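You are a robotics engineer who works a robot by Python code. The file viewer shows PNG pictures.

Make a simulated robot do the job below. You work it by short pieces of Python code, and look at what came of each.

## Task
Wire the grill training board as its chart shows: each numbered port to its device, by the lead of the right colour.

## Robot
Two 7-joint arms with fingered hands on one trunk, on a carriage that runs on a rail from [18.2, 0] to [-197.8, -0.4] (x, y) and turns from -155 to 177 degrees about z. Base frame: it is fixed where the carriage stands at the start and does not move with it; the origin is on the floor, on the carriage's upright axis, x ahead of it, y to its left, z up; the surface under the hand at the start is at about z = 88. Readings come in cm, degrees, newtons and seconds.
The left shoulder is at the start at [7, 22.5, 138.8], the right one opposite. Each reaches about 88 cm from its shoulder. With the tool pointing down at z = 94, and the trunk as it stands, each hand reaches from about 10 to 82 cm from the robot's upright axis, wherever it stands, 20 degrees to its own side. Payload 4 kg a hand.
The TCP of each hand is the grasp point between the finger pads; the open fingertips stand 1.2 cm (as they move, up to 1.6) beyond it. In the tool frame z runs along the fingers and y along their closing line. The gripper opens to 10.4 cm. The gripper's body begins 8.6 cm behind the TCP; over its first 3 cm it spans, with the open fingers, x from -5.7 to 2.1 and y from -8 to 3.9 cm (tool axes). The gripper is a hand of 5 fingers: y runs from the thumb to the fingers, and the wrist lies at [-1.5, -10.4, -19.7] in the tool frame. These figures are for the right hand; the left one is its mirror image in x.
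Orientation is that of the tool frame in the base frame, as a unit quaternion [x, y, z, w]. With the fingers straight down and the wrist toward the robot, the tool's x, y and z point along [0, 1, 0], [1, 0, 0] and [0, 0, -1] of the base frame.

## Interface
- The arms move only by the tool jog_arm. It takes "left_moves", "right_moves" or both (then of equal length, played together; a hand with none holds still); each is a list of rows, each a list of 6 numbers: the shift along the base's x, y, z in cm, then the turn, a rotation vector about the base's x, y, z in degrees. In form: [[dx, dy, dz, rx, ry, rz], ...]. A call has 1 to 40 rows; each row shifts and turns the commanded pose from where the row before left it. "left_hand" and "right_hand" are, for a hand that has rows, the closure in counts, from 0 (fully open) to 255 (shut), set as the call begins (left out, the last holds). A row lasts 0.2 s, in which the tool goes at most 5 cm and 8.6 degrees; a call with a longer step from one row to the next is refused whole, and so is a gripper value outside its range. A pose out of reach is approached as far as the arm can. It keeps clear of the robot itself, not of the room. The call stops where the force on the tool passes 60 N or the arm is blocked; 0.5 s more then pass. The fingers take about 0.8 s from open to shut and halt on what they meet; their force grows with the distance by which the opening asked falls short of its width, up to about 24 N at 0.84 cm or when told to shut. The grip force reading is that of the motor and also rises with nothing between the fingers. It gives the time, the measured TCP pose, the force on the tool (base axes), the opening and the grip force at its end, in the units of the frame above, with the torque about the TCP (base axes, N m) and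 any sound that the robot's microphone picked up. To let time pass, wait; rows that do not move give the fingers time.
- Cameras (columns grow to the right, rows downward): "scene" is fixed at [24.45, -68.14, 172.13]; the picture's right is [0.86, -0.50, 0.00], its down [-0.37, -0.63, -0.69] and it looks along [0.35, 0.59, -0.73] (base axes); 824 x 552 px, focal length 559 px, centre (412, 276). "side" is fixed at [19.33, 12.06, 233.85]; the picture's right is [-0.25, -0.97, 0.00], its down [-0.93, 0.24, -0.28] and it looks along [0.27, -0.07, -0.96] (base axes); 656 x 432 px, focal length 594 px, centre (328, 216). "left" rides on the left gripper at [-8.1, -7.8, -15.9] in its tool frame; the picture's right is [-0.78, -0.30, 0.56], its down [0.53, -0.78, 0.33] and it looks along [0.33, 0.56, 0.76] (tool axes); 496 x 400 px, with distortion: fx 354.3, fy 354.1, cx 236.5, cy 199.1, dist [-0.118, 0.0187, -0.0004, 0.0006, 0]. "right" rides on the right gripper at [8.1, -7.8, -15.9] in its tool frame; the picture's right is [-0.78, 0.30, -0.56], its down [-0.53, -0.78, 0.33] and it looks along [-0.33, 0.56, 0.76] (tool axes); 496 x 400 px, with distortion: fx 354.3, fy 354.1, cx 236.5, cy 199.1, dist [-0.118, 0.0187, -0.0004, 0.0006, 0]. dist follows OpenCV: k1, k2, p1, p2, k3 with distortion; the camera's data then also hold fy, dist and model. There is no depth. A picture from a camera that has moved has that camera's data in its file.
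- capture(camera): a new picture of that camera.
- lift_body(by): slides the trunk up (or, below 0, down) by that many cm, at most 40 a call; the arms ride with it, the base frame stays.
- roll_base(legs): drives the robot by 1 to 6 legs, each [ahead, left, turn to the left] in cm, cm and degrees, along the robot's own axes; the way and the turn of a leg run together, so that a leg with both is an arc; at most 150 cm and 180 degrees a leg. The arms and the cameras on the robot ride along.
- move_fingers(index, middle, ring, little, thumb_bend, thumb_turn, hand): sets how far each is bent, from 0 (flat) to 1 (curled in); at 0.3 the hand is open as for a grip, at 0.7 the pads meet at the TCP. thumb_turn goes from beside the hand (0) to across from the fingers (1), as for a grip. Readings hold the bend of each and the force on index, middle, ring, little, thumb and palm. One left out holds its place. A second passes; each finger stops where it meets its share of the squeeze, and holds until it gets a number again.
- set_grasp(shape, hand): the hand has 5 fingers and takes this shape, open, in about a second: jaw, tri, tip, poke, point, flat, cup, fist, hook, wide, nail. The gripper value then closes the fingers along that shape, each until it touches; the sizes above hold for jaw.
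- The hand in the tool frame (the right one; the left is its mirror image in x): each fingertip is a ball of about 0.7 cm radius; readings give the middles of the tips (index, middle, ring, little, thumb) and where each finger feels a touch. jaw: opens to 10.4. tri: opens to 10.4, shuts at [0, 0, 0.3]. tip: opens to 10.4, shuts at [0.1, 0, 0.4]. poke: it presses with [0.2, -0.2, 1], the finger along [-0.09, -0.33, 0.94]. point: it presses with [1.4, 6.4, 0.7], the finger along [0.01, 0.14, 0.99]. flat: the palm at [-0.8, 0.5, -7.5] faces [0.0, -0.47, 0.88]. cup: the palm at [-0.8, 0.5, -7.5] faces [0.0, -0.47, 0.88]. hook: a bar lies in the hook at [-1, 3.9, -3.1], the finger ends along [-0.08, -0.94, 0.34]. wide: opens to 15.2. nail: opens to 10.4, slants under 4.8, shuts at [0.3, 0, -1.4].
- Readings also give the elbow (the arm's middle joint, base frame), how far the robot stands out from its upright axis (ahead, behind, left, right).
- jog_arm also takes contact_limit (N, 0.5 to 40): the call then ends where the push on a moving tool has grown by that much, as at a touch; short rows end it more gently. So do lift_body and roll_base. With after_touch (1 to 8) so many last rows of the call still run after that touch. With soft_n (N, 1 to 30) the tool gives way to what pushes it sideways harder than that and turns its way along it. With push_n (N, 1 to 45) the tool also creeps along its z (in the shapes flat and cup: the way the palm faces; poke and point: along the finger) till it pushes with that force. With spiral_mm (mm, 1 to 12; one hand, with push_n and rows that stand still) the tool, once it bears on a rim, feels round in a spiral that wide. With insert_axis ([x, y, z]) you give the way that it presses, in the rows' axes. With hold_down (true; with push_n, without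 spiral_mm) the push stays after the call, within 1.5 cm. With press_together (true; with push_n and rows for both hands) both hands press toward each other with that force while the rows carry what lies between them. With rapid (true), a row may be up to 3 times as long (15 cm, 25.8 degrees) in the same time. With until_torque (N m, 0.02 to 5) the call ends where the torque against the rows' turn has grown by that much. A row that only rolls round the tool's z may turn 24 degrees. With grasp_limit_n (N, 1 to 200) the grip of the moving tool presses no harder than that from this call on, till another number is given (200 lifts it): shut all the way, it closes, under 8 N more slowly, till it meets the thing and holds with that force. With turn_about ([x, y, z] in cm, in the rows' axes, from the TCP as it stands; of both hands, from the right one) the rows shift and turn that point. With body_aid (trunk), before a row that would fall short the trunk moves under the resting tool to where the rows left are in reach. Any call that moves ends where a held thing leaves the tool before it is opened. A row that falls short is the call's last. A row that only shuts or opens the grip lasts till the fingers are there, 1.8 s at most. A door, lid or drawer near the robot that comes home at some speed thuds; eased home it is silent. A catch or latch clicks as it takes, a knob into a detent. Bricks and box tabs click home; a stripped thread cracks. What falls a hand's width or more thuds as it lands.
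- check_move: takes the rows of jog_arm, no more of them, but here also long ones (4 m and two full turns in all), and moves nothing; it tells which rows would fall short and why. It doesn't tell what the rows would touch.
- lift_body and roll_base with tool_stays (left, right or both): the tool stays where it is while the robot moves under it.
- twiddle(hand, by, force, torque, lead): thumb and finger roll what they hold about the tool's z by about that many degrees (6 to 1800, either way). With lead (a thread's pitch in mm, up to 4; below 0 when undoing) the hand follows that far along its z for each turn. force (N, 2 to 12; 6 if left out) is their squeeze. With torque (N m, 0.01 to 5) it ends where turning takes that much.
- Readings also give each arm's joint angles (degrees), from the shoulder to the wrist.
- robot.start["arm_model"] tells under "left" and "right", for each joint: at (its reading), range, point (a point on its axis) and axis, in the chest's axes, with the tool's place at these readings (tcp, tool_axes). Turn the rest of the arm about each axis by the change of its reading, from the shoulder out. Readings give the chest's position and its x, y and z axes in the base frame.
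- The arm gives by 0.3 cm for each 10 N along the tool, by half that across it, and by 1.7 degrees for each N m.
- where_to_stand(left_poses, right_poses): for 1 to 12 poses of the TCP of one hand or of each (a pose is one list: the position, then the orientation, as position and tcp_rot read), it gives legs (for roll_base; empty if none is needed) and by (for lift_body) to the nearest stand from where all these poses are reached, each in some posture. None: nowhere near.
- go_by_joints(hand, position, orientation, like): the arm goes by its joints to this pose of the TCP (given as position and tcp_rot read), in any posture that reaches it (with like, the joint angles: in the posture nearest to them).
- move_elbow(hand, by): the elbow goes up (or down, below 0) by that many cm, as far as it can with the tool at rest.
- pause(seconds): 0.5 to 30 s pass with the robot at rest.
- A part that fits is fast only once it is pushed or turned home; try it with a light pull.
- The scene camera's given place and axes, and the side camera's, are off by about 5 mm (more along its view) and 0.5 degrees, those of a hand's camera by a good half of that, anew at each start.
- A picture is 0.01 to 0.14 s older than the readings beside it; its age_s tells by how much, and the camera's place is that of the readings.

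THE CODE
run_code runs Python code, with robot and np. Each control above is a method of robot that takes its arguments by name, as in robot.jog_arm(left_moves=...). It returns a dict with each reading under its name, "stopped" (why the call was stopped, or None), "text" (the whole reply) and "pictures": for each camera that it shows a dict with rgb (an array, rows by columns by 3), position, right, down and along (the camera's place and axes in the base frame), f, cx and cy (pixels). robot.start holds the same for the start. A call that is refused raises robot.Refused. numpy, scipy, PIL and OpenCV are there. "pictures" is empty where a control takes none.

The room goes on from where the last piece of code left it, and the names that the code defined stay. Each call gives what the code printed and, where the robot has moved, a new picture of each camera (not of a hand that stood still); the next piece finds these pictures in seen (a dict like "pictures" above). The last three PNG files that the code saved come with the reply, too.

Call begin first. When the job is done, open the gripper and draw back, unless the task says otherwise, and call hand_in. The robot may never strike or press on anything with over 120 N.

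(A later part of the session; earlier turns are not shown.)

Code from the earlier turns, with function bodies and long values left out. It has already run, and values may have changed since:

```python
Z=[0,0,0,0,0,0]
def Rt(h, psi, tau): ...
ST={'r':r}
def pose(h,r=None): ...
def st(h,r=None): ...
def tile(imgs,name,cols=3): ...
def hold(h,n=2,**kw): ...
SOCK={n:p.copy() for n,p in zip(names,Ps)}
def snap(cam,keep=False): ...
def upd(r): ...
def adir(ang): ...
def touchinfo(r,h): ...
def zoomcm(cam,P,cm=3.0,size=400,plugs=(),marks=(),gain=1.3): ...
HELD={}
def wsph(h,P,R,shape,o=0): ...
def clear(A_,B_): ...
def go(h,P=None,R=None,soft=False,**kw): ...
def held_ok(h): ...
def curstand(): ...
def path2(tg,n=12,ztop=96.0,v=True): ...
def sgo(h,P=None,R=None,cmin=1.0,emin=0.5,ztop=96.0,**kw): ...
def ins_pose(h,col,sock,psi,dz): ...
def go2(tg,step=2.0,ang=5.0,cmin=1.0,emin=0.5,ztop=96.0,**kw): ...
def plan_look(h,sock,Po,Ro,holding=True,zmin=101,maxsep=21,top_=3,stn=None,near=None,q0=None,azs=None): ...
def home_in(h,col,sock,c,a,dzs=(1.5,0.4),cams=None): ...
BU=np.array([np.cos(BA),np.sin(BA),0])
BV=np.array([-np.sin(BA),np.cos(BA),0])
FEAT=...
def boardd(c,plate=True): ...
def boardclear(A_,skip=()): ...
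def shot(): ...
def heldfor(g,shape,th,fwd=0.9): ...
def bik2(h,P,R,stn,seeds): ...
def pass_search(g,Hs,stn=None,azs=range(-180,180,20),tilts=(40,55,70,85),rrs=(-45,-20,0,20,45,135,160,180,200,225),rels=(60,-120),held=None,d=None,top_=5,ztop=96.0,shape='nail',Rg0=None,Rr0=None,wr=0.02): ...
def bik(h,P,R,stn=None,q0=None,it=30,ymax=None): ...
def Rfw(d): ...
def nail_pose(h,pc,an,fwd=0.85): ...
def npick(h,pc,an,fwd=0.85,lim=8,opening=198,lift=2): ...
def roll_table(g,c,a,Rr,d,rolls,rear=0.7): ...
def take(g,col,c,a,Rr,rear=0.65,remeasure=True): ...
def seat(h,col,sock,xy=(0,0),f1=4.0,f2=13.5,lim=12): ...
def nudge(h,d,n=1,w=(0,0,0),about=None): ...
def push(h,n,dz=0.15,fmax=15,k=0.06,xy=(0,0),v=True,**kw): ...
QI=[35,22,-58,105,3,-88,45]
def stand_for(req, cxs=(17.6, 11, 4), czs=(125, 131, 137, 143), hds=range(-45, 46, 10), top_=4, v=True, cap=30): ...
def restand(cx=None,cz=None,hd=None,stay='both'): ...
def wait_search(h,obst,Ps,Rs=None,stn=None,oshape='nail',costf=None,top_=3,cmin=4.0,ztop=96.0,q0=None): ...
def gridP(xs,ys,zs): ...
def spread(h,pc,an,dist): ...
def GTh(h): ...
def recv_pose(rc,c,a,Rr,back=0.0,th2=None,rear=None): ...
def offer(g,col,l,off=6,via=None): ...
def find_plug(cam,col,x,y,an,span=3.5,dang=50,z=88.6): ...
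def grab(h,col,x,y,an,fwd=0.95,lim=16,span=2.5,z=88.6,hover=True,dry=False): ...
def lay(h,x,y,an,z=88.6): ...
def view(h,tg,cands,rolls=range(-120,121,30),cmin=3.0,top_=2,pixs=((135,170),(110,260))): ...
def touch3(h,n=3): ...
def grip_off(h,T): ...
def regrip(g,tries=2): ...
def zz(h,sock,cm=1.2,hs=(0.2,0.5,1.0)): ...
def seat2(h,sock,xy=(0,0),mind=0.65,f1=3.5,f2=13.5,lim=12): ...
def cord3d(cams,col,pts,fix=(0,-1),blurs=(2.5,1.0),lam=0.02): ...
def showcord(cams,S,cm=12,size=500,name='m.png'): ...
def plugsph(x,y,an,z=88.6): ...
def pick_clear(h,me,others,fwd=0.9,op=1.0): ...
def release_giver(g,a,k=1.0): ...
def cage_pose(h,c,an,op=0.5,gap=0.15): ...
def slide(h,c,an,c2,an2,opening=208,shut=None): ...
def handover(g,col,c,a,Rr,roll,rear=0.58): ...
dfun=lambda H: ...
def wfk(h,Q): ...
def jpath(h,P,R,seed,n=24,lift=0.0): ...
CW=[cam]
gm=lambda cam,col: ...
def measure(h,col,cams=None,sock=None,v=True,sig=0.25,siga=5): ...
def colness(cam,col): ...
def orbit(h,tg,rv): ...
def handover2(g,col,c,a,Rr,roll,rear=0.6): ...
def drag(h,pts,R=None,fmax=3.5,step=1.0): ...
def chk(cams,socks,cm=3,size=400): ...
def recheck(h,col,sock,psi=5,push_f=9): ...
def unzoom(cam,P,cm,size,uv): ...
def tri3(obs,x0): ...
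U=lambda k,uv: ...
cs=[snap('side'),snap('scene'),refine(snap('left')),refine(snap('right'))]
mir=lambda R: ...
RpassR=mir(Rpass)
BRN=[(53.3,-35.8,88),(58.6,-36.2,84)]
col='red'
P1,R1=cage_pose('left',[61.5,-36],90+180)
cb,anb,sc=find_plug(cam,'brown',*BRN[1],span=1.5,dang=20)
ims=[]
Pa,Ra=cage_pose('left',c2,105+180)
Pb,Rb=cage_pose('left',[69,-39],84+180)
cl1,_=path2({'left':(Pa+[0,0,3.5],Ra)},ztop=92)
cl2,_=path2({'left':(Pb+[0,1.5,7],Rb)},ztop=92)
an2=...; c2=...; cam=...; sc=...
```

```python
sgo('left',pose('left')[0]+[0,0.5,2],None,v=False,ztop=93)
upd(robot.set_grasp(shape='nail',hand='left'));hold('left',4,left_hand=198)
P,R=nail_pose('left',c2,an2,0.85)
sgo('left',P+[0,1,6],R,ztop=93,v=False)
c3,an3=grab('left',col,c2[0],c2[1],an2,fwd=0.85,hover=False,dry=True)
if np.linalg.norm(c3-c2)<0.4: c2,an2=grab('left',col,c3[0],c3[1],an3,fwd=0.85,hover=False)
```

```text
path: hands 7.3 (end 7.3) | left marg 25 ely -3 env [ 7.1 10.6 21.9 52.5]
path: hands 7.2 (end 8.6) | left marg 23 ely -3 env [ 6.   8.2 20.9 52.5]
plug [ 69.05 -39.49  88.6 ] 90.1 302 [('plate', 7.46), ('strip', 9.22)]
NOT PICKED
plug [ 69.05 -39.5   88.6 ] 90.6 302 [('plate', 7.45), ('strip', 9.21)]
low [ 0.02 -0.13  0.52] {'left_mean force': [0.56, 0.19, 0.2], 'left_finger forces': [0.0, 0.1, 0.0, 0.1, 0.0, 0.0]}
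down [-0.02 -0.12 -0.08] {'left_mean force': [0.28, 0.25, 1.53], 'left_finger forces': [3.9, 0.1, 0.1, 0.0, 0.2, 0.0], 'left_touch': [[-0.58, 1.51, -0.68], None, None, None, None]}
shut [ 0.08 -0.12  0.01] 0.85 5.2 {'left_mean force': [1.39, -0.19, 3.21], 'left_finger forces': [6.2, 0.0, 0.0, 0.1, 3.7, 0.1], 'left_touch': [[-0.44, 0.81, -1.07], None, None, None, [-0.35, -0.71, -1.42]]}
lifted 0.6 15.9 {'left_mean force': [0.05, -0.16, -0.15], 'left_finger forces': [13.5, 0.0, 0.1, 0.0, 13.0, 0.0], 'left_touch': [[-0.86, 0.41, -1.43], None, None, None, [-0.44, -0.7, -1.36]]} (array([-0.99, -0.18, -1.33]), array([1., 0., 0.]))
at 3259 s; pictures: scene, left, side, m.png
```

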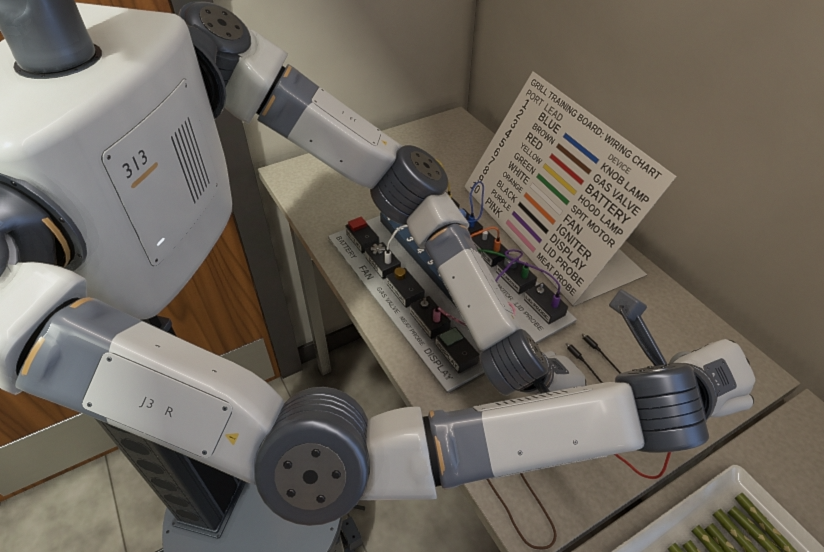

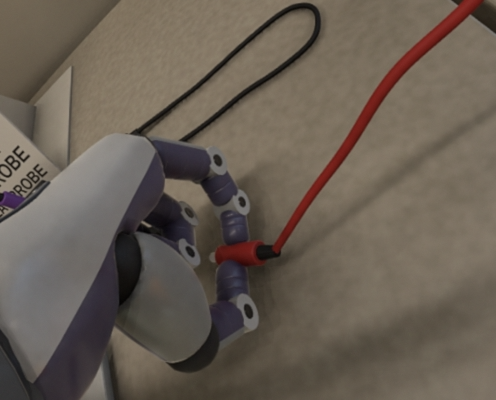

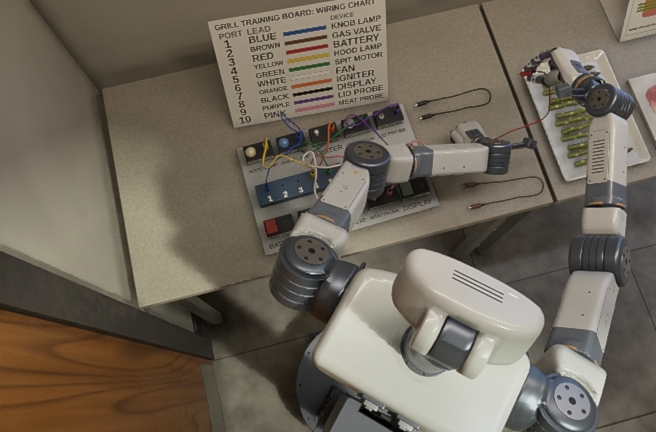

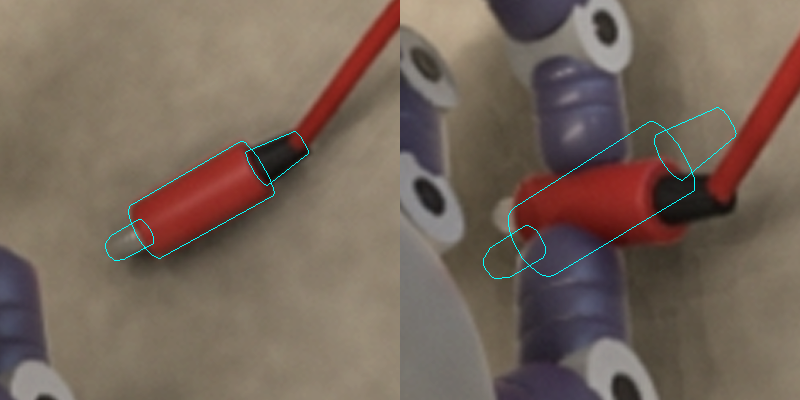

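```python
for k in range(6):
    r=upd(robot.jog_arm(left_moves=[[0,0,-0.3,0,0,0],Z,Z]));print(pose('left')[0],touchinfo(r,'left'))
    if r['left_mean force'][2]>0.8 or pose('left')[0][2]<P[2]+0.15: break
hold('left',5,left_hand=195)
go('left',pose('left')[0]+[0,0,2],None,step=0.7,v=False);go('left',pose('left')[0]+[0,1,4],None,step=1.5,v=False);hold('left',8)
c3,an3=grab('left',col,c2[0],c2[1],an2,fwd=0.85,hover=False,dry=True)
```

```text
[ 69.09 -38.47  88.57] {'left_mean force': [-0.03, -0.37, -0.25], 'left_finger forces': [16.1, 0.0, 0.0, 0.0, 15.4, 0.1], 'left_touch': [[-0.43, 0.55, -1.28], None, None, None, [-0.46, -0.72, -1.4]]}
[ 69.04 -38.42  88.14] {'left_mean force': [0.22, -0.1, -0.26], 'left_finger forces': [15.0, 0.0, 0.0, 0.0, 14.4, 0.1], 'left_touch': [[-0.55, 0.5, -1.28], None, None, None, [-0.48, -0.73, -1.41]]}
[ 69.01 -38.41  87.9 ] {'left_mean force': [0.31, 0.32, -0.23], 'left_finger forces': [14.9, 0.1, 0.0, 0.1, 14.4, 0.0], 'left_touch': [[-0.49, 0.54, -1.36], None, None, None, [-0.47, -0.72, -1.4]]}
[ 68.95 -38.61  87.57] {'left_mean force': [-0.14, -0.42, -0.11], 'left_finger forces': [14.9, 0.1, 0.0, 0.1, 14.5, 0.1], 'left_touch': [[-0.47, 0.54, -1.17], None, None, None, [-0.47, -0.62, -1.42]]}
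[ 69.06 -38.4   87.38] {'left_mean force': [0.1, 0.04, 1.58], 'left_finger forces': [15.2, 0.0, 0.0, 0.1, 14.8, 0.1], 'left_touch': [[-0.56, 0.44, -1.3], None, None, None, [-0.43, -0.7, -1.42]]}
plug [ 68.89 -39.47  88.6 ] 88.2 300 [('plate', 7.5), ('strip', 9.26)]
NOT PICKED
at 3269 s; pictures: scene, left, side, m.png
```

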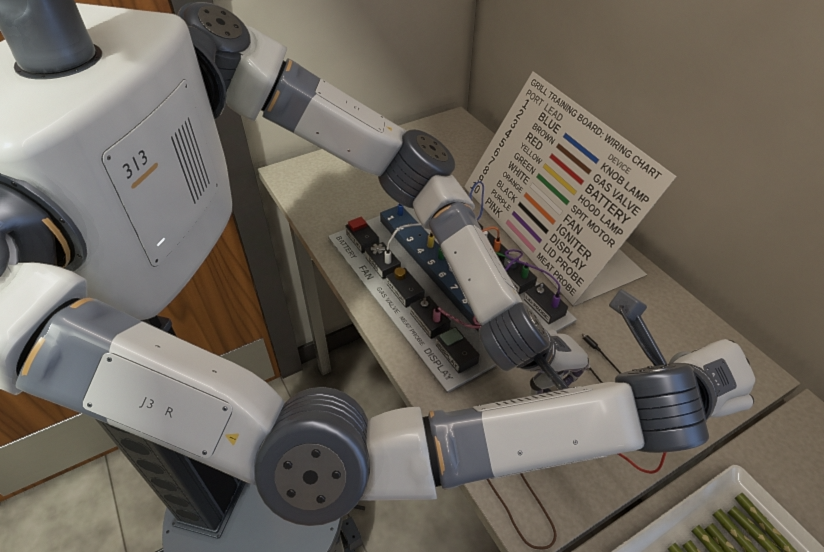

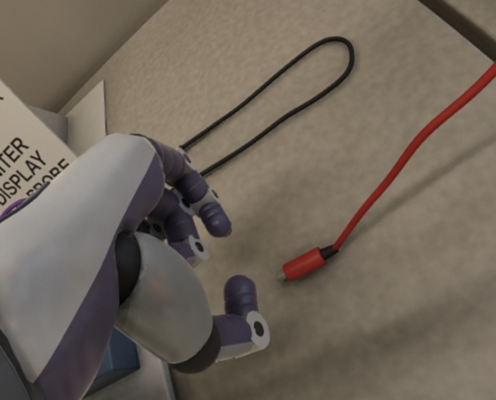

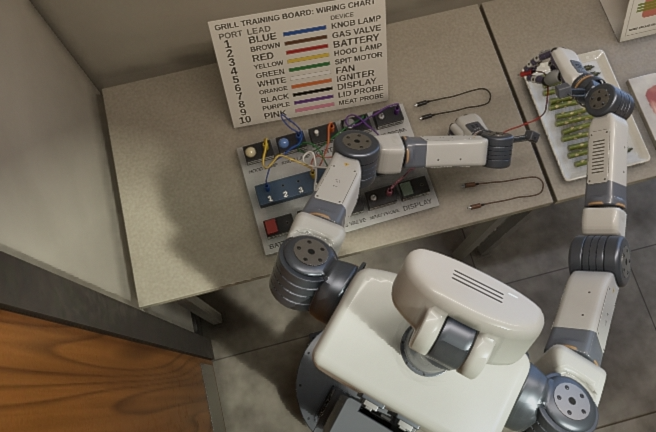

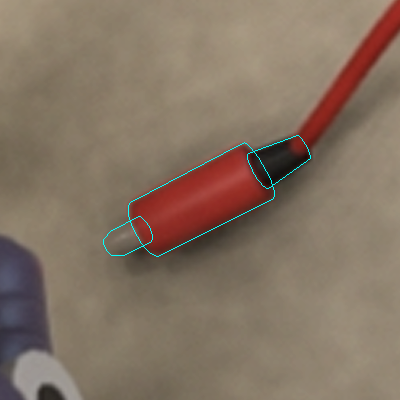

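```python
sgo('right',[74,-50,109],RpassR,step=0.7,v=False);hold('left',10)
c3,an3=grab('left',col,c3[0],c3[1],an3,fwd=0.85,hover=False,dry=True);hold('left',6)
c4,an4=grab('left',col,c3[0],c3[1],an3,fwd=0.85,hover=False,dry=True)
if np.linalg.norm(c3-c4)<0.12:
    c2,an2=grab('left',col,c4[0],c4[1],an4,fwd=0.82,hover=False)
    r=hold('left',6);print(touchinfo(r,'left'));p,R=pose('left')
    tile([zoomcm(snap('left'),p+R@HELD['left'][0],3,400,[(p+R@np.array([-1.15,-0.45,-1.2]),R@HELD['left'][1],False)])],'k.png')
```

```text
path: hands 6.1 (end 6.1) | right marg 27 ely -44 env [19.7 26.3 33.2 89.2]
plug [ 68.89 -39.46  88.6 ] 88.9 308 [('plate', 7.46), ('strip', 9.23)]
NOT PICKED
plug [ 68.88 -39.46  88.6 ] 88.9 308 [('plate', 7.46), ('strip', 9.23)]
NOT PICKED
plug [ 68.88 -39.46  88.6 ] 89.0 308 [('plate', 7.49), ('strip', 9.26)]
low [0.13 0.05 0.43] {'left_mean force': [-0.2, 0.0, 0.0], 'left_finger forces': [0.0, 0.1, 0.1, 0.0, 0.0, 0.1]}
down [-0.    0.01 -0.01] {'left_mean force': [-0.02, 0.12, 0.93], 'left_finger forces': [2.2, 0.1, 0.0, 0.1, 1.3, 0.0], 'left_touch': [[-0.63, 1.52, -0.68], None, None, None, [-0.25, -1.92, -0.62]]}
shut [0.03 0.04 0.03] 0.83 5.0 {'left_mean force': [0.65, 0.18, 3.03], 'left_finger forces': [8.2, 0.0, 0.1, 0.0, 5.1, 0.0], 'left_touch': [[-0.52, 0.64, -1.11], None, None, None, [-0.28, -0.88, -1.36]]}
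lifted 0.36 15.9 {'left_mean force': [0.02, -0.21, -0.31], 'left_finger forces': [15.8, 0.0, 0.0, 0.0, 15.7, 0.0], 'left_touch': [[-0.27, 0.32, -1.23], None, None, None, [-0.25, -0.93, -1.38]]} (array([-1.13, -0.18, -1.33]), array([1., 0., 0.]))
{'left_mean force': [-0.02, -0.11, -0.26], 'left_finger forces': [15.9, 0.1, 0.0, 0.1, 15.7, 0.0], 'left_touch': [[-0.29, 0.28, -1.22], None, None, None, [-0.33, -0.95, -1.35]]}
at 3285 s; pictures: scene, right, left, side, m.png, k.png
```

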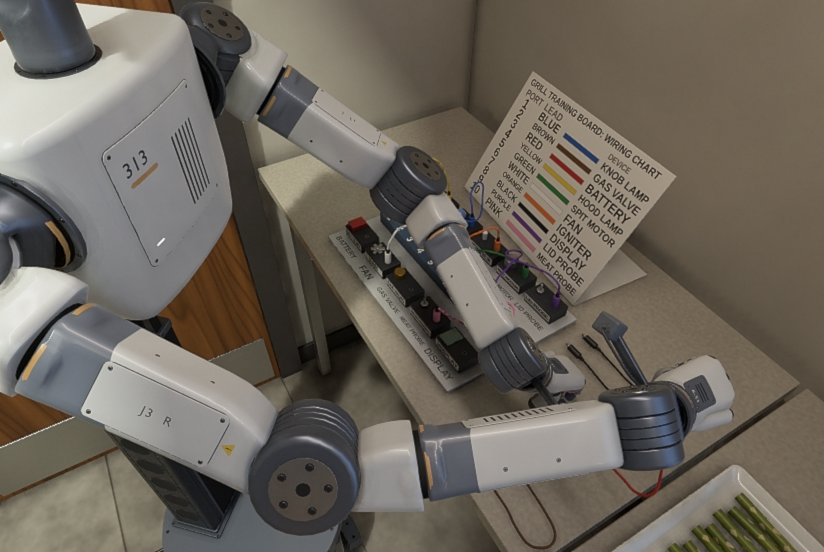

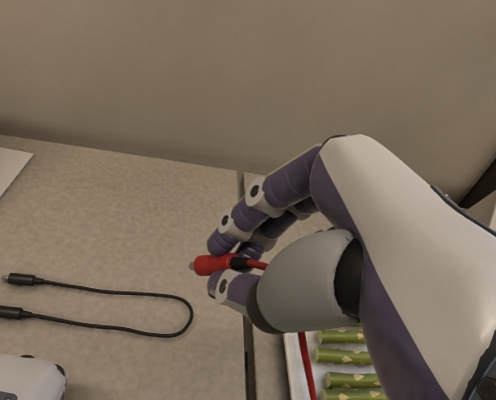

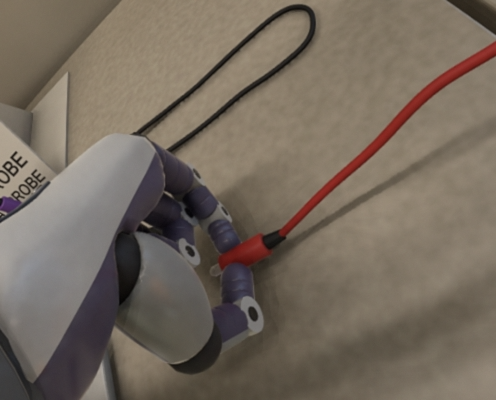

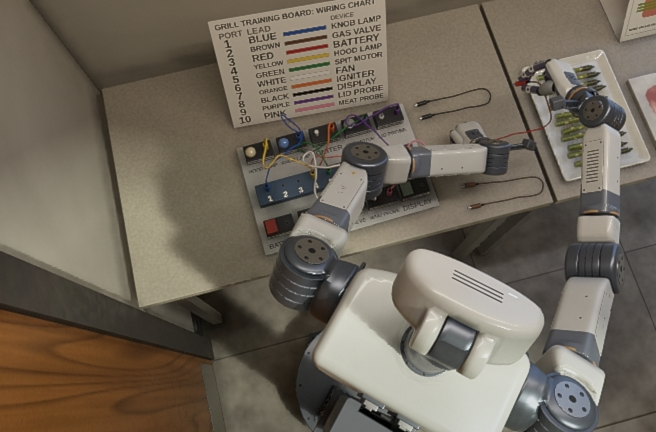

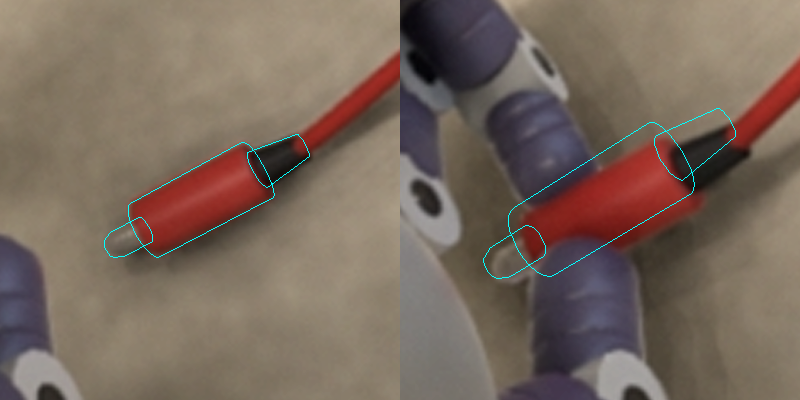

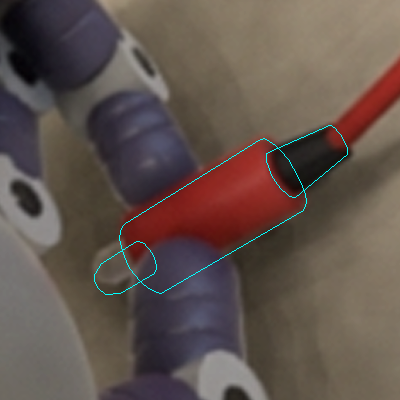

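```python
HELD['left']=(np.array([-1.15,-0.5,-1.2]),np.array([1.,0,0]))
go2({'left':([69,-37,98],None),'right':([72,-49,114],None)},step=1.2,ztop=93)
go2({'left':([69,-33,109],Rt('left',10,0)),'right':([68,-45,119],None)},step=1.5,ztop=93)
held_ok('right');held_ok('left')
for sock in('bat','p3'):
    for psi in(-10,0,10,20,30,40):
        P,R=ins_pose('right',col,sock,psi,-0.9);print(sock,psi,[boardclear(wsph('right',P,R,'tri',o),skip=[sock,'strip' if sock=='p3' else '']) for o in(0.3,1.0)])
for psi in(10,25):
    P,R=ins_pose('right',col,'bat',psi,0);P4,R4=ins_pose('right',col,'p3',psi-10,0)
    stand_for([('right',P,R),('right',P+[0,0,8],R)],cxs=(8,4,0,-4,-8),czs=(137,140,143),hds=range(-10,36,5),cap=40)
    stand_for([('right',P4,R4),('right',P4+[0,0,8],R4)],cxs=(14,11,8,4,0),czs=(137,140,143),hds=range(-10,36,5),cap=40)
```

```text
path: hands 4.9 (end 4.9) | left marg 21 ely -4 env [ 1.4  7.9 19.8 52.9] | right marg 28 ely -43 env [19.5 27.8 33.3 88.8]
left p [ 68.98 -36.81  97.95] z [-0.  0. -1.] y [ 1.   -0.02 -0.  ] F [-0.4, -0.4, -0.1] w 0.35 gf 16.0 q [58.5, 14.8, -75.0, 76.2, 22.8, -95.1, 99.8] elb [63.36, -3.44, 119.91] stop: None
right p [ 72.12 -49.1  113.95] z [ 0.35  0.38 -0.86] y [ 0.93 -0.27  0.27] F [-0.1, -0.2, 0.0] w 0.03 gf 3.9 q [60.4, 9.8, -41.8, 57.2, 69.1, -51.2, -0.6] elb [25.41, -45.24, 121.45] stop: None
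path: hands 2.7 (end 2.7) | left marg 17 ely 1 env [10.6 11.2 22.7 48.4] | right marg 33 ely -45 env [24.6 30.1 35.3 90.7]
left p [ 69.02 -33.1  109.03] z [ 0.  0. -1.] y [ 0.98 -0.18  0.  ] F [0.9, 0.0, 0.4] w 0.34 gf 15.9 q [64.4, 25.3, -70.2, 96.6, 29.9, -103.6, 90.9] elb [67.71, 0.86, 123.75] stop: None
right p [ 68.02 -44.79 119.13] z [ 0.35  0.38 -0.86] y [ 0.93 -0.27  0.26] F [-0.8, -1.1, 0.2] w 0.03 gf 4.0 q [57.7, 16.6, -42.2, 79.0, 62.5, -57.7, 16.4] elb [21.82, -46.92, 120.35] stop: None
right gf 4.4 touch [[0.55, 0.67, 0.62], [-0.39, 0.62, 0.39], None, None, [-0.06, -0.39, 0.37]]
left gf 15.5 touch [[-0.31, 0.24, -1.17], None, None, None, [-0.16, -0.97, -1.39]]
bat -10 [[('bat_f', 0.65), ('fan_f', 1.9)], [('bat_f', 0.99), ('fan_f', 1.97)]]
bat 0 [[('bat_f', 0.34), ('fan_f', 2.09)], [('bat_f', 0.7), ('fan_f', 2.29)]]
bat 10 [[('bat_f', 0.04), ('fan_f', 2.3)], [('bat_f', 0.29), ('fan_f', 2.61)]]
bat 20 [[('bat_f', -0.21), ('fan_f', 2.39)], [('bat_f', -0.09), ('fan_f', 2.46)]]
bat 30 [[('bat_f', -0.36), ('fan_f', 2.13)], [('bat_f', -0.37), ('fan_f', 2.08)]]
bat 40 [[('bat_f', -0.39), ('fan_f', 1.87)], [('bat_f', -0.66), ('fan_f', 1.7)]]
p3 -10 [[('p4_p', 1.95), ('plate', 4.19)], [('p4_p', 2.08), ('plate', 4.19)]]
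p3 0 [[('p4_p', 2.16), ('plate', 4.19)], [('p4_p', 2.42), ('plate', 4.19)]]
p3 10 [[('p4_p', 2.39), ('plate', 4.19)], [('p4_p', 2.75), ('plate', 4.19)]]
p3 20 [[('p4_p', 2.58), ('plate', 4.19)], [('p4_p', 2.69), ('plate', 4.19)]]
p3 30 [[('p4_p', 2.3), ('p1_p', 3.69)], [('p4_p', 2.31), ('p1_p', 3.67)]]
p3 40 [[('p4_p', 2.03), ('p1_p', 3.29)], [('p4_p', 1.92), ('p1_p', 3.15)]]
[ -8. 143.  25.] [36. 32.]
[ -8. 140.  20.] [31. 31.]
[ -8. 143.  20.] [31. 32.]
[ -8. 143.  30.] [37. 30.]
[  0. 143.  20.] [32. 31.]
[  0. 143.  25.] [37. 29.]
[  0. 137.  15.] [30. 28.]
[  0. 140.  20.] [34. 28.]
[ -8. 143.  25.] [42. 38.]
[ -8. 140.  20.] [37. 36.]
[ -8. 143.  30.] [46. 36.]
[ -8. 143.  20.] [35. 39.]
[  0. 143.  20.] [38. 36.]
[  0. 143.  25.] [45. 34.]
[  0. 137.  20.] [39. 33.]
[  4. 143.  15.] [34. 33.]
at 3292 s; pictures: scene, right, left, side
```

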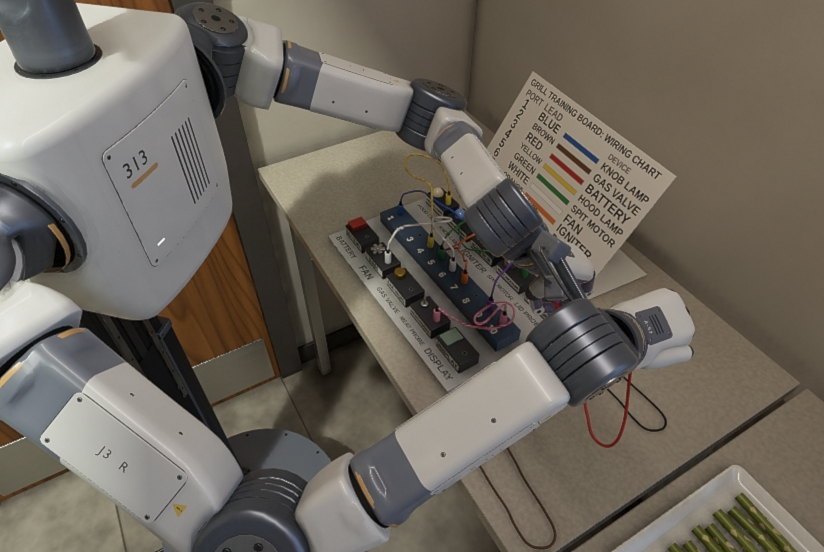

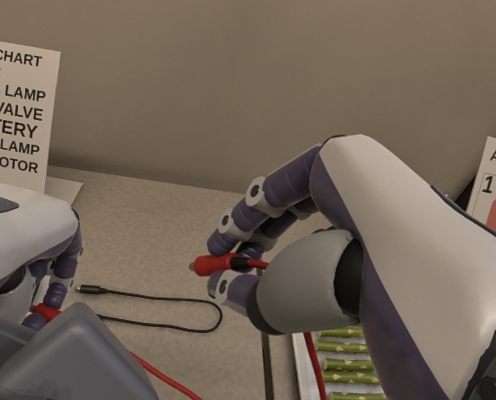

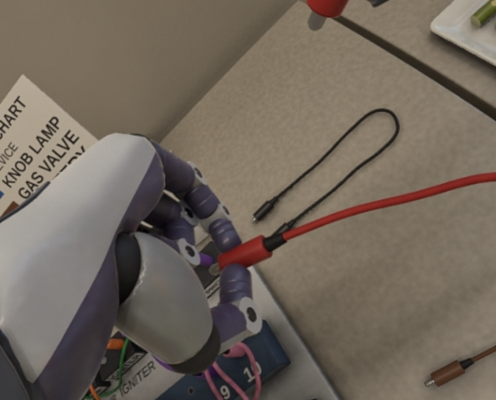

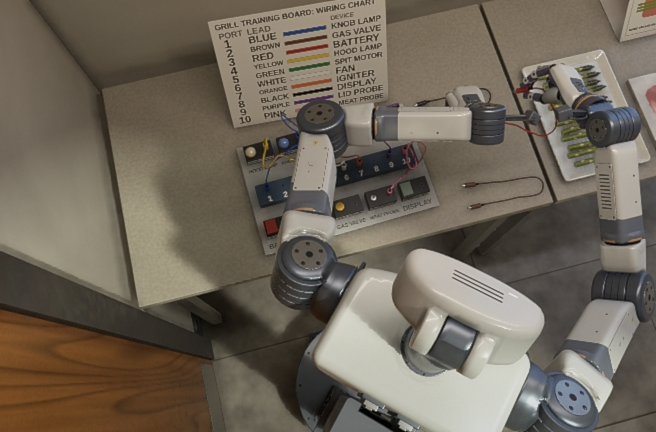

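```python
def boxpts(c,h):
    return np.array([[c[0]+sx*h[0],c[1]+sy*h[1],z] for z in(92,92+h[2]) for sx,sy in((-1,-1),(1,-1),(1,1),(-1,1))])
B=boxpts((59.75,15.65),(1.8,1.2,1.4))
ks=[snap('scene'),CW[0],cs[2]]
tile([zoomcm(k,np.array([59.8,14.5,92.5]),5,500,[],list(B)) for k in ks],'m.png')
```

```text
at 3292 s; pictures: m.png
```

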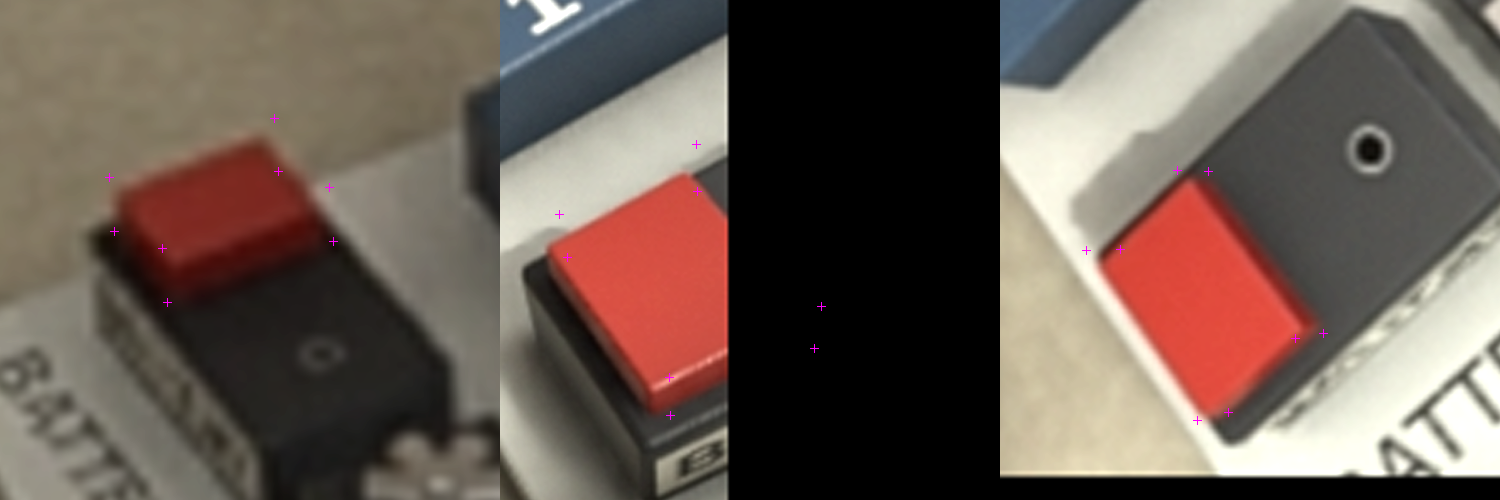

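```python
_bd=boardd
def boardd(c,plate=True):
    D=_bd(c,plate);B=np.stack([BU,BV,[0,0,1.]],1);q=(c-SOCK['bat'])@B
    D['bat_f']=np.linalg.norm(np.maximum(0,np.maximum(np.array([-1.7,2.75,-9])-q,q-np.array([1.7,5.25,1.15]))),axis=1);return D
print(BU,BV,FEAT)
for psi in(0,10,20,30):
    P,R=ins_pose('right',col,'bat',psi,-0.9);print(psi,[boardclear(wsph('right',P,R,'tri',o),skip=['bat']) for o in(0.3,1.0)])
P,R=ins_pose('right',col,'bat',15,3)
OO={}
for stn in[(-8,142,25),(-4,142,25),(-8,142,18)]:
    o=plan_look('left','bat',P,R,stn=stn,top_=0,azs=range(-195,-119,10),maxsep=22,zmin=98,q0=QI);OO[stn]=o
    print(stn,bik('right',P,R,stn,QI)['marg'])
    for x in o[:6]: print('%.1f'%x[0],x[1].round(1),x[3],'sin %.2f occ %.1f env %.1f clr %.1f'%x[4:8],'cord',(-x[2][:,0]).round(2),x[8].round(),bik('left',x[1],x[2],stn,x[8])['el'][0].round())
```

```text
[1.   0.04 0.  ] [-0.04  1.    0.  ] {'hood': (1.3, 94.3), 'knob': (1.3, 94.3), 'ign': (0.5, 94.6), 'spit': (1.4, 94.4), 'lid': (0.7, 95.0), 'bat': (2.2, 94.0), 'fan': (1.6, 93.5), 'gas': (1.1, 94.2), 'meat': (0.7, 95.0), 'disp': (2.0, 92.6)}
0 [[('bat_f', 1.25), ('fan_f', 2.09)], [('bat_f', 1.29), ('fan_f', 2.29)]]
10 [[('bat_f', 1.05), ('fan_f', 2.3)], [('bat_f', 0.99), ('fan_f', 2.61)]]
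20 [[('bat_f', 0.9), ('fan_f', 2.39)], [('bat_f', 0.74), ('fan_f', 2.46)]]
30 [[('bat_f', 0.8), ('fan_f', 2.13)], [('bat_f', 0.54), ('fan_f', 2.08)]]
(-8, 142, 25) [36.38]
4.2 [50.1 16.4 98.3] (28, -195, 20, -60) sin 0.81 occ 3.5 env 6.0 clr 3.2 cord [ 0.21 -0.96  0.16] [ 21.   1. -62.  66. -88. -45. 122.] [  2.  28. 111.]
4.3 [46.1 14.6 99.3] (32, -195, 12, 0) sin 0.87 occ 4.0 env 9.6 clr 3.3 cord [ 0.   -0.78 -0.63] [ 32.   8. -82.  82. -51. -56.  55.] [  4.  33. 113.]
4.4 [ 46.8  13.4 101. ] (32, -195, 12, -30) sin 0.87 occ 4.0 env 10.2 clr 3.9 cord [ 0.08 -0.94 -0.33] [ 24.   8. -74.  77. -85. -47.  94.] [  1.  32. 111.]
4.6 [46.6 17.3 98.5] (32, -185, 12, 0) sin 0.81 occ 4.0 env 9.0 clr 4.0 cord [-0.11 -0.84 -0.53] [ 27.  14. -72.  83. -57. -37.  62.] [  0.  36. 113.]
4.7 [46.4 15.4 99.7] (32, -195, 20, -60) sin 0.81 occ 3.5 env 9.9 clr 5.1 cord [ 0.21 -0.96  0.16] [ 17.   5. -63.  76. -84. -47. 115.] [ -2.  29. 110.]
4.7 [ 47.   16.4 100.3] (32, -185, 12, -30) sin 0.81 occ 4.0 env 9.7 clr 3.7 cord [-0.05 -0.98 -0.2 ] [  21.   13.  -65.   75. -104.  -35.  119.] [ -1.  35. 112.]
(-4, 142, 25) [30.82]
4.2 [50.1 16.4 98.3] (28, -195, 20, -60) sin 0.81 occ 3.5 env 6.0 clr 3.2 cord [ 0.21 -0.96  0.16] [ 16.   6. -62.  74. -87. -47. 118.] [  2.  30. 110.]
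4.3 [46.1 14.6 99.3] (32, -195, 12, 0) sin 0.87 occ 4.0 env 9.6 clr 3.4 cord [ 0.   -0.78 -0.63] [ 28.  12. -82.  89. -54. -60.  53.] [  5.  35. 112.]
4.4 [ 46.8  13.4 101. ] (32, -195, 12, -30) sin 0.87 occ 4.0 env 10.2 clr 4.0 cord [ 0.08 -0.94 -0.33] [ 21.  13. -75.  84. -85. -50.  91.] [  2.  34. 111.]
4.6 [46.6 17.3 98.5] (32, -185, 12, 0) sin 0.81 occ 4.0 env 8.1 clr 4.0 cord [-0.11 -0.84 -0.53] [ 24.  19. -73.  91. -58. -40.  60.] [  1.  37. 112.]
4.7 [46.4 15.4 99.7] (32, -195, 20, -60) sin 0.81 occ 3.5 env 9.9 clr 5.1 cord [ 0.21 -0.96  0.16] [ 12.   9. -63.  83. -85. -49. 113.] [ -1.  30. 109.]
4.7 [ 47.   16.4 100.3] (32, -185, 12, -30) sin 0.81 occ 4.0 env 9.7 clr 3.7 cord [-0.05 -0.98 -0.2 ] [  16.   16.  -64.   83. -104.  -35.  116.] [ -1.  36. 111.]
(-8, 142, 18) [28.75]
4.2 [50.1 16.4 98.3] (28, -195, 20, -60) sin 0.81 occ 3.5 env 6.0 clr 3.2 cord [ 0.21 -0.96  0.16] [ 19.   8. -59.  72. -84. -49. 119.] [  2.  30. 110.]
4.3 [46.1 14.6 99.3] (32, -195, 12, 0) sin 0.87 occ 4.0 env 9.6 clr 3.2 cord [ 0.   -0.78 -0.63] [ 31.  15. -80.  87. -51. -61.  56.] [  6.  35. 113.]
4.4 [ 46.8  13.4 101. ] (32, -195, 12, -30) sin 0.87 occ 4.0 env 10.2 clr 3.8 cord [ 0.08 -0.94 -0.33] [ 23.  15. -72.  82. -82. -52.  92.] [  2.  34. 111.]
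4.6 [46.6 17.3 98.5] (32, -185, 12, 0) sin 0.81 occ 4.0 env 7.5 clr 4.0 cord [-0.11 -0.84 -0.53] [ 25.  21. -69.  89. -57. -41.  63.] [  2.  38. 113.]
4.7 [46.4 15.4 99.7] (32, -195, 20, -60) sin 0.81 occ 3.5 env 9.9 clr 5.1 cord [ 0.21 -0.96  0.16] [ 15.  11. -60.  81. -82. -52. 114.] [ -1.  31. 110.]
4.7 [ 47.   16.4 100.3] (32, -185, 12, -30) sin 0.81 occ 4.0 env 9.7 clr 3.7 cord [-0.05 -0.98 -0.2 ] [  16.   18.  -59.   81. -102.  -36.  116.] [ -1.  36. 111.]
at 3292 s; pictures: none, as the robot has not moved
```

```python
def rail(dx):
    h0=ST['r']['robot x, y, heading'][2];return upd(robot.roll_base(legs=[[float(dx*np.cos(np.radians(h0))),float(-dx*np.sin(np.radians(h0))),0]]))
upd(robot.lift_body(by=5));rail(-22)
upd(robot.roll_base(legs=[[0,0,35]]))
held_ok('right');held_ok('left');print(curstand());st('left');st('right')
Lk=OO[(-8,142,25)][4]
_=path2({'left':(np.array([50,17,110.]),Rt('left',0,10)),'right':(P+[-2,-8,17],R)})
```

```text
right gf 5.1 touch [[0.54, 0.75, 0.58], [-0.47, 0.56, 0.28], None, None, [0.02, -0.35, 0.48]]
left gf 15.6 touch [[-0.29, 0.23, -1.06], None, None, None, [-0.2, -0.92, -1.23]]
(np.float64(-4.59), np.float64(141.83), np.float64(-8.801050771368587))
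left p [ 56.69   2.59 113.96] z [-0.  0. -1.] y [0.91 0.42 0.  ] F [-0.2, 0.0, -0.5] w 0.33 gf 15.6 q [65.3, 25.5, -71.2, 96.6, 30.8, -103.3, 91.6] elb [36.32, 29.51, 129.46] stop: None
right p [ 62.72  -7.57 124.07] z [ 0.07  0.51 -0.86] y [0.91 0.32 0.26] F [-0.6, -0.4, -0.8] w 0.0 gf 5.0 q [58.3, 17.0, -43.3, 78.9, 63.2, -57.1, 16.8] elb [26.07, -36.3, 125.75] stop: None
path: hands 0.5 (end 1.0) | left marg 13 ely 42 env [22.7 15.9 37.9  3. ] | right marg 16 ely -22 env [26.1 18.1 37.5 35.6]
at 3298 s; pictures: scene, right, left, side
```

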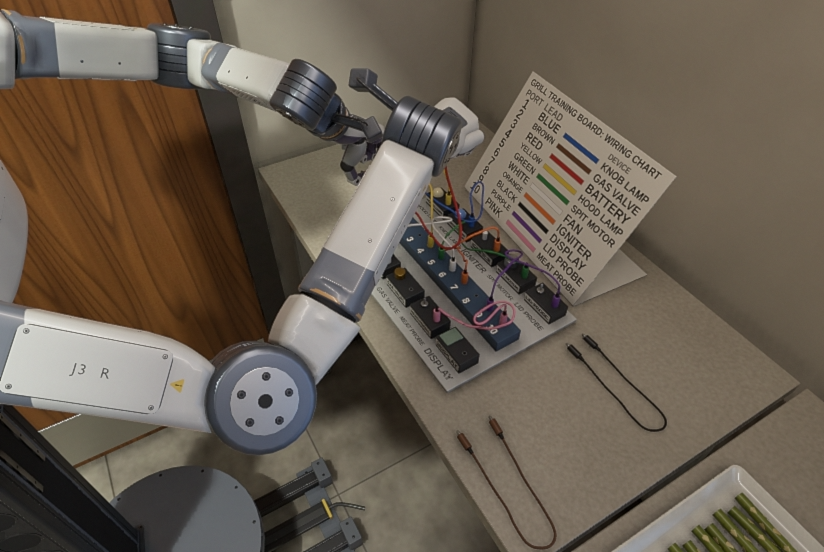

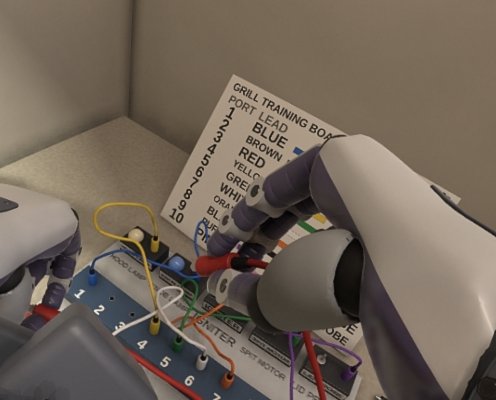

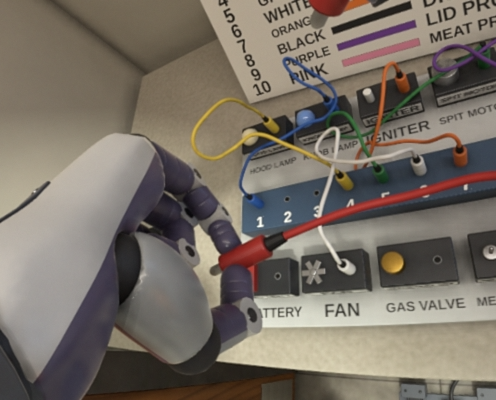

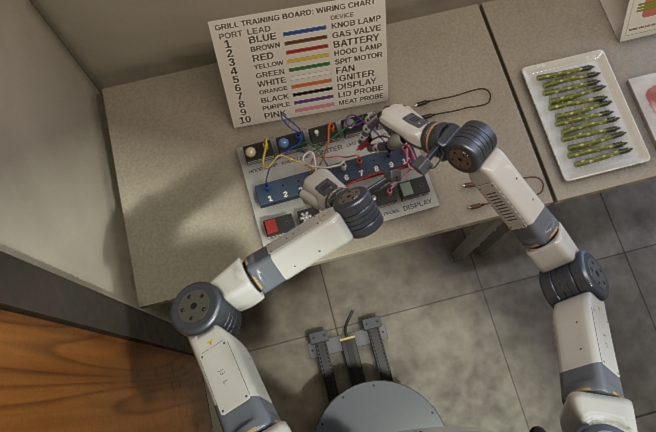

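```python
upd(robot.move_elbow(hand='left',by=-14));st('left')
_=path2({'left':(np.array([47,8,107.]),Lk[2]),'right':(np.array([60,-5,118.]),pose('right')[1])})
_=path2({'left':(np.array([48,10,108.]),Rfw(25)@Rt('left',-10,10)),'right':(np.array([60,-6,119.]),pose('right')[1])})
```

```text
left p [ 56.68   2.63 113.94] z [-0.  0. -1.] y [0.91 0.42 0.  ] F [0.3, -0.2, -0.6] w 0.33 gf 15.8 q [36.5, 0.5, -27.0, 96.6, -15.9, -108.8, 50.7] elb [27.04, 17.17, 115.51] stop: None
path: hands 2.5 (end 17.7) | left marg 7 ely 31 env [19.3 15.2 37.9 14.1] | right marg 40 ely -36 env [28.7 20.7 36.3 59.1]
path: hands 2.5 (end 18.4) | left marg 7 ely 32 env [20.6 15.5 37.9 13.1] | right marg 40 ely -36 env [29.7 21.7 36.8 60.1]
at 3300 s; pictures: scene, side
```

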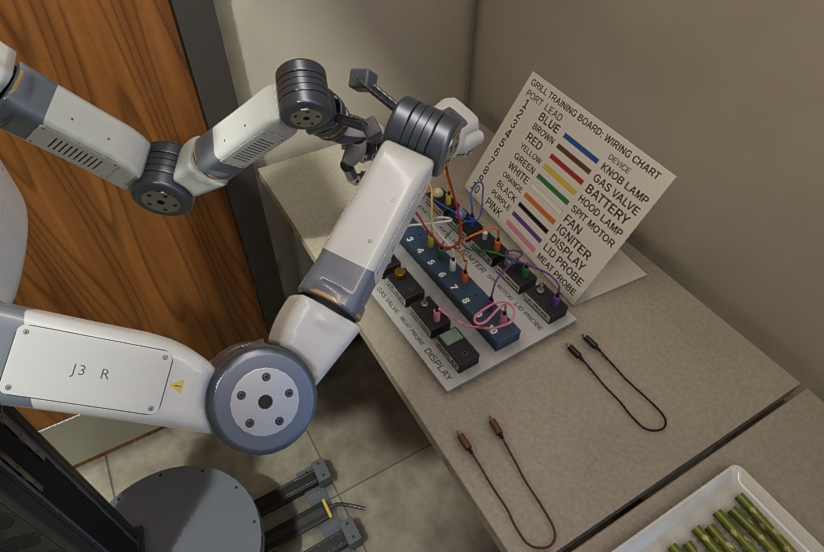

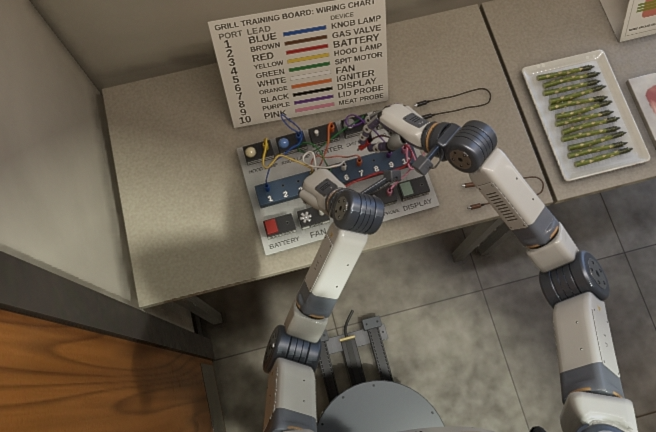

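```python
go2({'left':([47,8,107],Lk[2]),'right':([57,-3,116],None)},step=1.5,ang=4)
restand(cx=-6,cz=142,hd=10)
go2({'left':([46,13,104],Lk[2]),'right':(P+[-1,-5,14],R)},step=1.5,ang=4)
restand(cx=-6,cz=142,hd=23)
go2({'left':(Lk[1]+[0,0,0.5],Lk[2]),'right':(P+[0,0,4.5],R)},step=1.5,ang=4)
held_ok('right');held_ok('left')
c,a,tip,ims=measure('right',col,['right','left'],'bat');tile(ims,'m.png')
```

```text
path: hands 2.5 (end 13.8) | left marg 7 ely 31 env [19.3 15.2 37.9 14.1] | right marg 40 ely -36 env [26.7 18.7 37.5 57.1]
left p [ 47.15   7.86 106.99] z [ 0.82  0.09 -0.57] y [0.53 0.25 0.81] F [0.9, 1.0, -1.0] w 0.33 gf 16.1 q [3.7, 25.7, -53.8, 110.6, -73.7, -78.2, 98.1] elb [11.12, 33.88, 110.7] stop: None
right p [ 56.77  -2.96 116.03] z [ 0.07  0.51 -0.86] y [0.91 0.31 0.27] F [0.4, 0.8, -0.4] w 0.07 gf 5.5 q [46.1, 17.5, -47.2, 90.2, 51.1, -51.7, 25.1] elb [21.7, -35.68, 119.85] stop: None
stand [ -6.  141.6  10. ] elbows [4.72, 29.75, 109.1] [24.7, -38.73, 120.09]
path: hands 11.3 (end 11.3) | left marg 35 ely 33 env [19.4 14.3 44.8 12.1] | right marg 23 ely -20 env [23.1 15.1 35.3 32.6]
left p [ 46.12  12.93 103.85] z [ 0.81  0.09 -0.57] y [0.54 0.26 0.8 ] F [0.0, -0.4, -0.7] w 0.33 gf 16.3 q [11.3, 18.6, -59.8, 98.1, -73.9, -61.8, 102.7] elb [2.75, 33.52, 109.7] stop: None
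right p [ 58.72   7.01 112.41] z [ 0.09 -0.33 -0.94] y [ 0.97  0.26 -0.  ] F [0.2, 0.6, -0.3] w 0.0 gf 3.9 q [58.1, 8.4, -60.9, 79.7, 13.2, -92.8, 40.3] elb [33.89, -18.98, 124.63] stop: None
stand [ -6.  141.5  22. ] elbows [0.05, 31.01, 109.48] [37.83, -20.11, 123.37]
path: hands 8.3 (end 8.3) | left marg 33 ely 32 env [92.  11.8 42.5 13.6] | right marg 16 ely -16 env [13.6  5.6 29.8 27.6]
left p [ 46.4   15.41 100.22] z [ 0.82  0.08 -0.57] y [0.54 0.25 0.8 ] F [0.2, -1.2, -0.1] w 0.33 gf 15.9 q [16.6, 11.3, -65.7, 84.0, -78.8, -53.0, 111.5] elb [-0.48, 32.03, 109.52] stop: None
right p [ 59.63  11.96 103.06] z [ 0.08 -0.33 -0.94] y [ 0.97  0.26 -0.  ] F [0.3, 0.1, 0.5] w 0.0 gf 4.5 q [49.7, 15.3, -59.3, 75.5, 7.9, -86.4, 47.9] elb [35.72, -15.21, 120.8] stop: None
right gf 4.4 touch [[0.59, 0.59, 0.59], [-0.5, 0.69, 0.35], None, None, [0.01, -0.37, 0.43]]
left gf 15.7 touch [[-0.31, 0.2, -1.04], None, None, None, [-0.24, -0.79, -1.22]]
meas tip [59.82 11.2  99.58] axis [ 0.   -0.1  -0.99] ('off', array([-0.06, -0.47,  7.58])) [[9.9, 9.1, 1.2], [10.5, 4.0, 0.2]] nref [5, 1] tool [0.09 0.12 1.27] [ 0.24 -0.02  0.97] pinch [0.05 0.2  0.4 ] gf 4.3
at 3323 s; pictures: scene, right, left, side, m.png
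```

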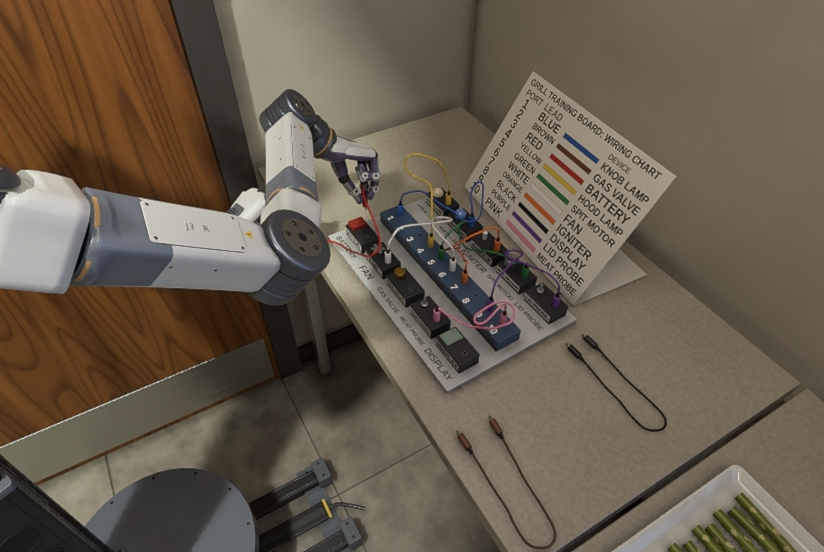

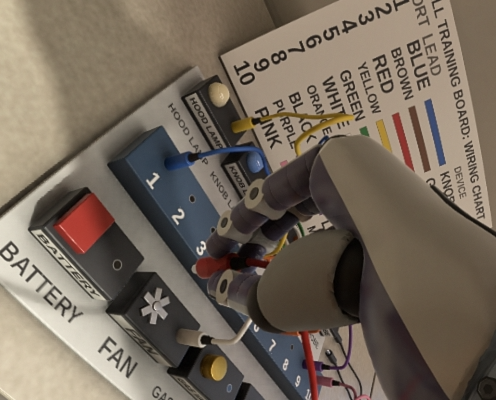

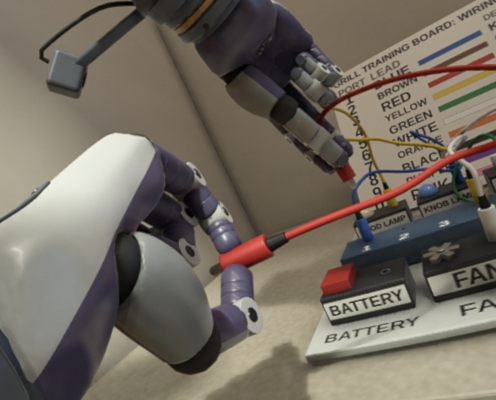

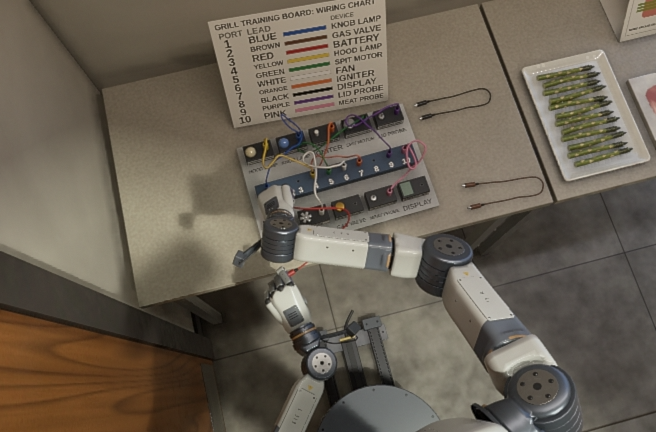

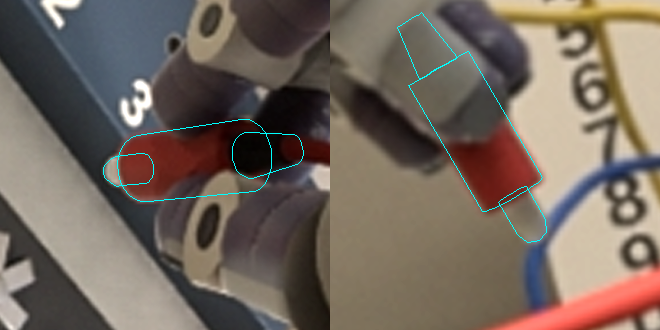

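```python
c,a,ims=home_in('right',col,'bat',c,a,dzs=(4,1.4,0.45))
print(touchinfo(hold('right',2),'right'));st('right')
tile(ims+zz('right','bat',1.8,(0.2,0.5,1,1.5,2,2.5)),'m.png',2)
```

```text
meas tip [60.04 11.61 96.03] axis [ 0.03 -0.03 -1.  ] ('off', array([ 0.17, -0.05,  4.03])) [[10.0, 5.8, 1.1], [6.7, 6.9, 0.2]] nref [3, 1] tool [0.06 0.15 1.2 ] [ 0.21 -0.    0.98] pinch [0.01 0.16 0.4 ] gf 4.9
meas tip [59.88 11.65 93.43] axis [-0.01 -0.01 -1.  ] ('off', array([ 0.01, -0.01,  1.43])) [[10.7, 7.4, 1.3], [8.8, 8.0, -0.1]] nref [1, 1] tool [-0.03  0.17  1.23] [ 0.2  -0.03  0.98] pinch [-0.03  0.22  0.43] gf 3.6
meas tip [59.87 11.64 92.44] axis [ 0.02 -0.02 -1.  ] ('off', array([-0.  , -0.03,  0.44])) [[10.5, 5.4, 1.5], [7.8, 4.2, 0.1]] nref [0, 1] tool [0.02 0.26 1.2 ] [ 0.18 -0.01  0.98] pinch [-0.02  0.3   0.38] gf 3.9
{'right_mean force': [-0.06, 0.08, 0.08], 'right_finger forces': [4.1, 2.9, 0.1, 0.0, 5.1, 0.0], 'right_touch': [[0.54, 0.59, 0.6], [-0.5, 0.59, 0.38], None, None, [-0.02, -0.31, 0.41]]}
right p [59.51 11.82 95.87] z [ 0.07 -0.19 -0.98] y [0.97 0.26 0.02] F [0.0, 0.3, -0.5] w 0.0 gf 3.9 q [43.7, 16.5, -58.7, 70.8, 6.9, -71.7, 53.6] elb [33.83, -16.73, 118.28] stop: None
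at 3331 s; pictures: scene, right, side, m.png
```

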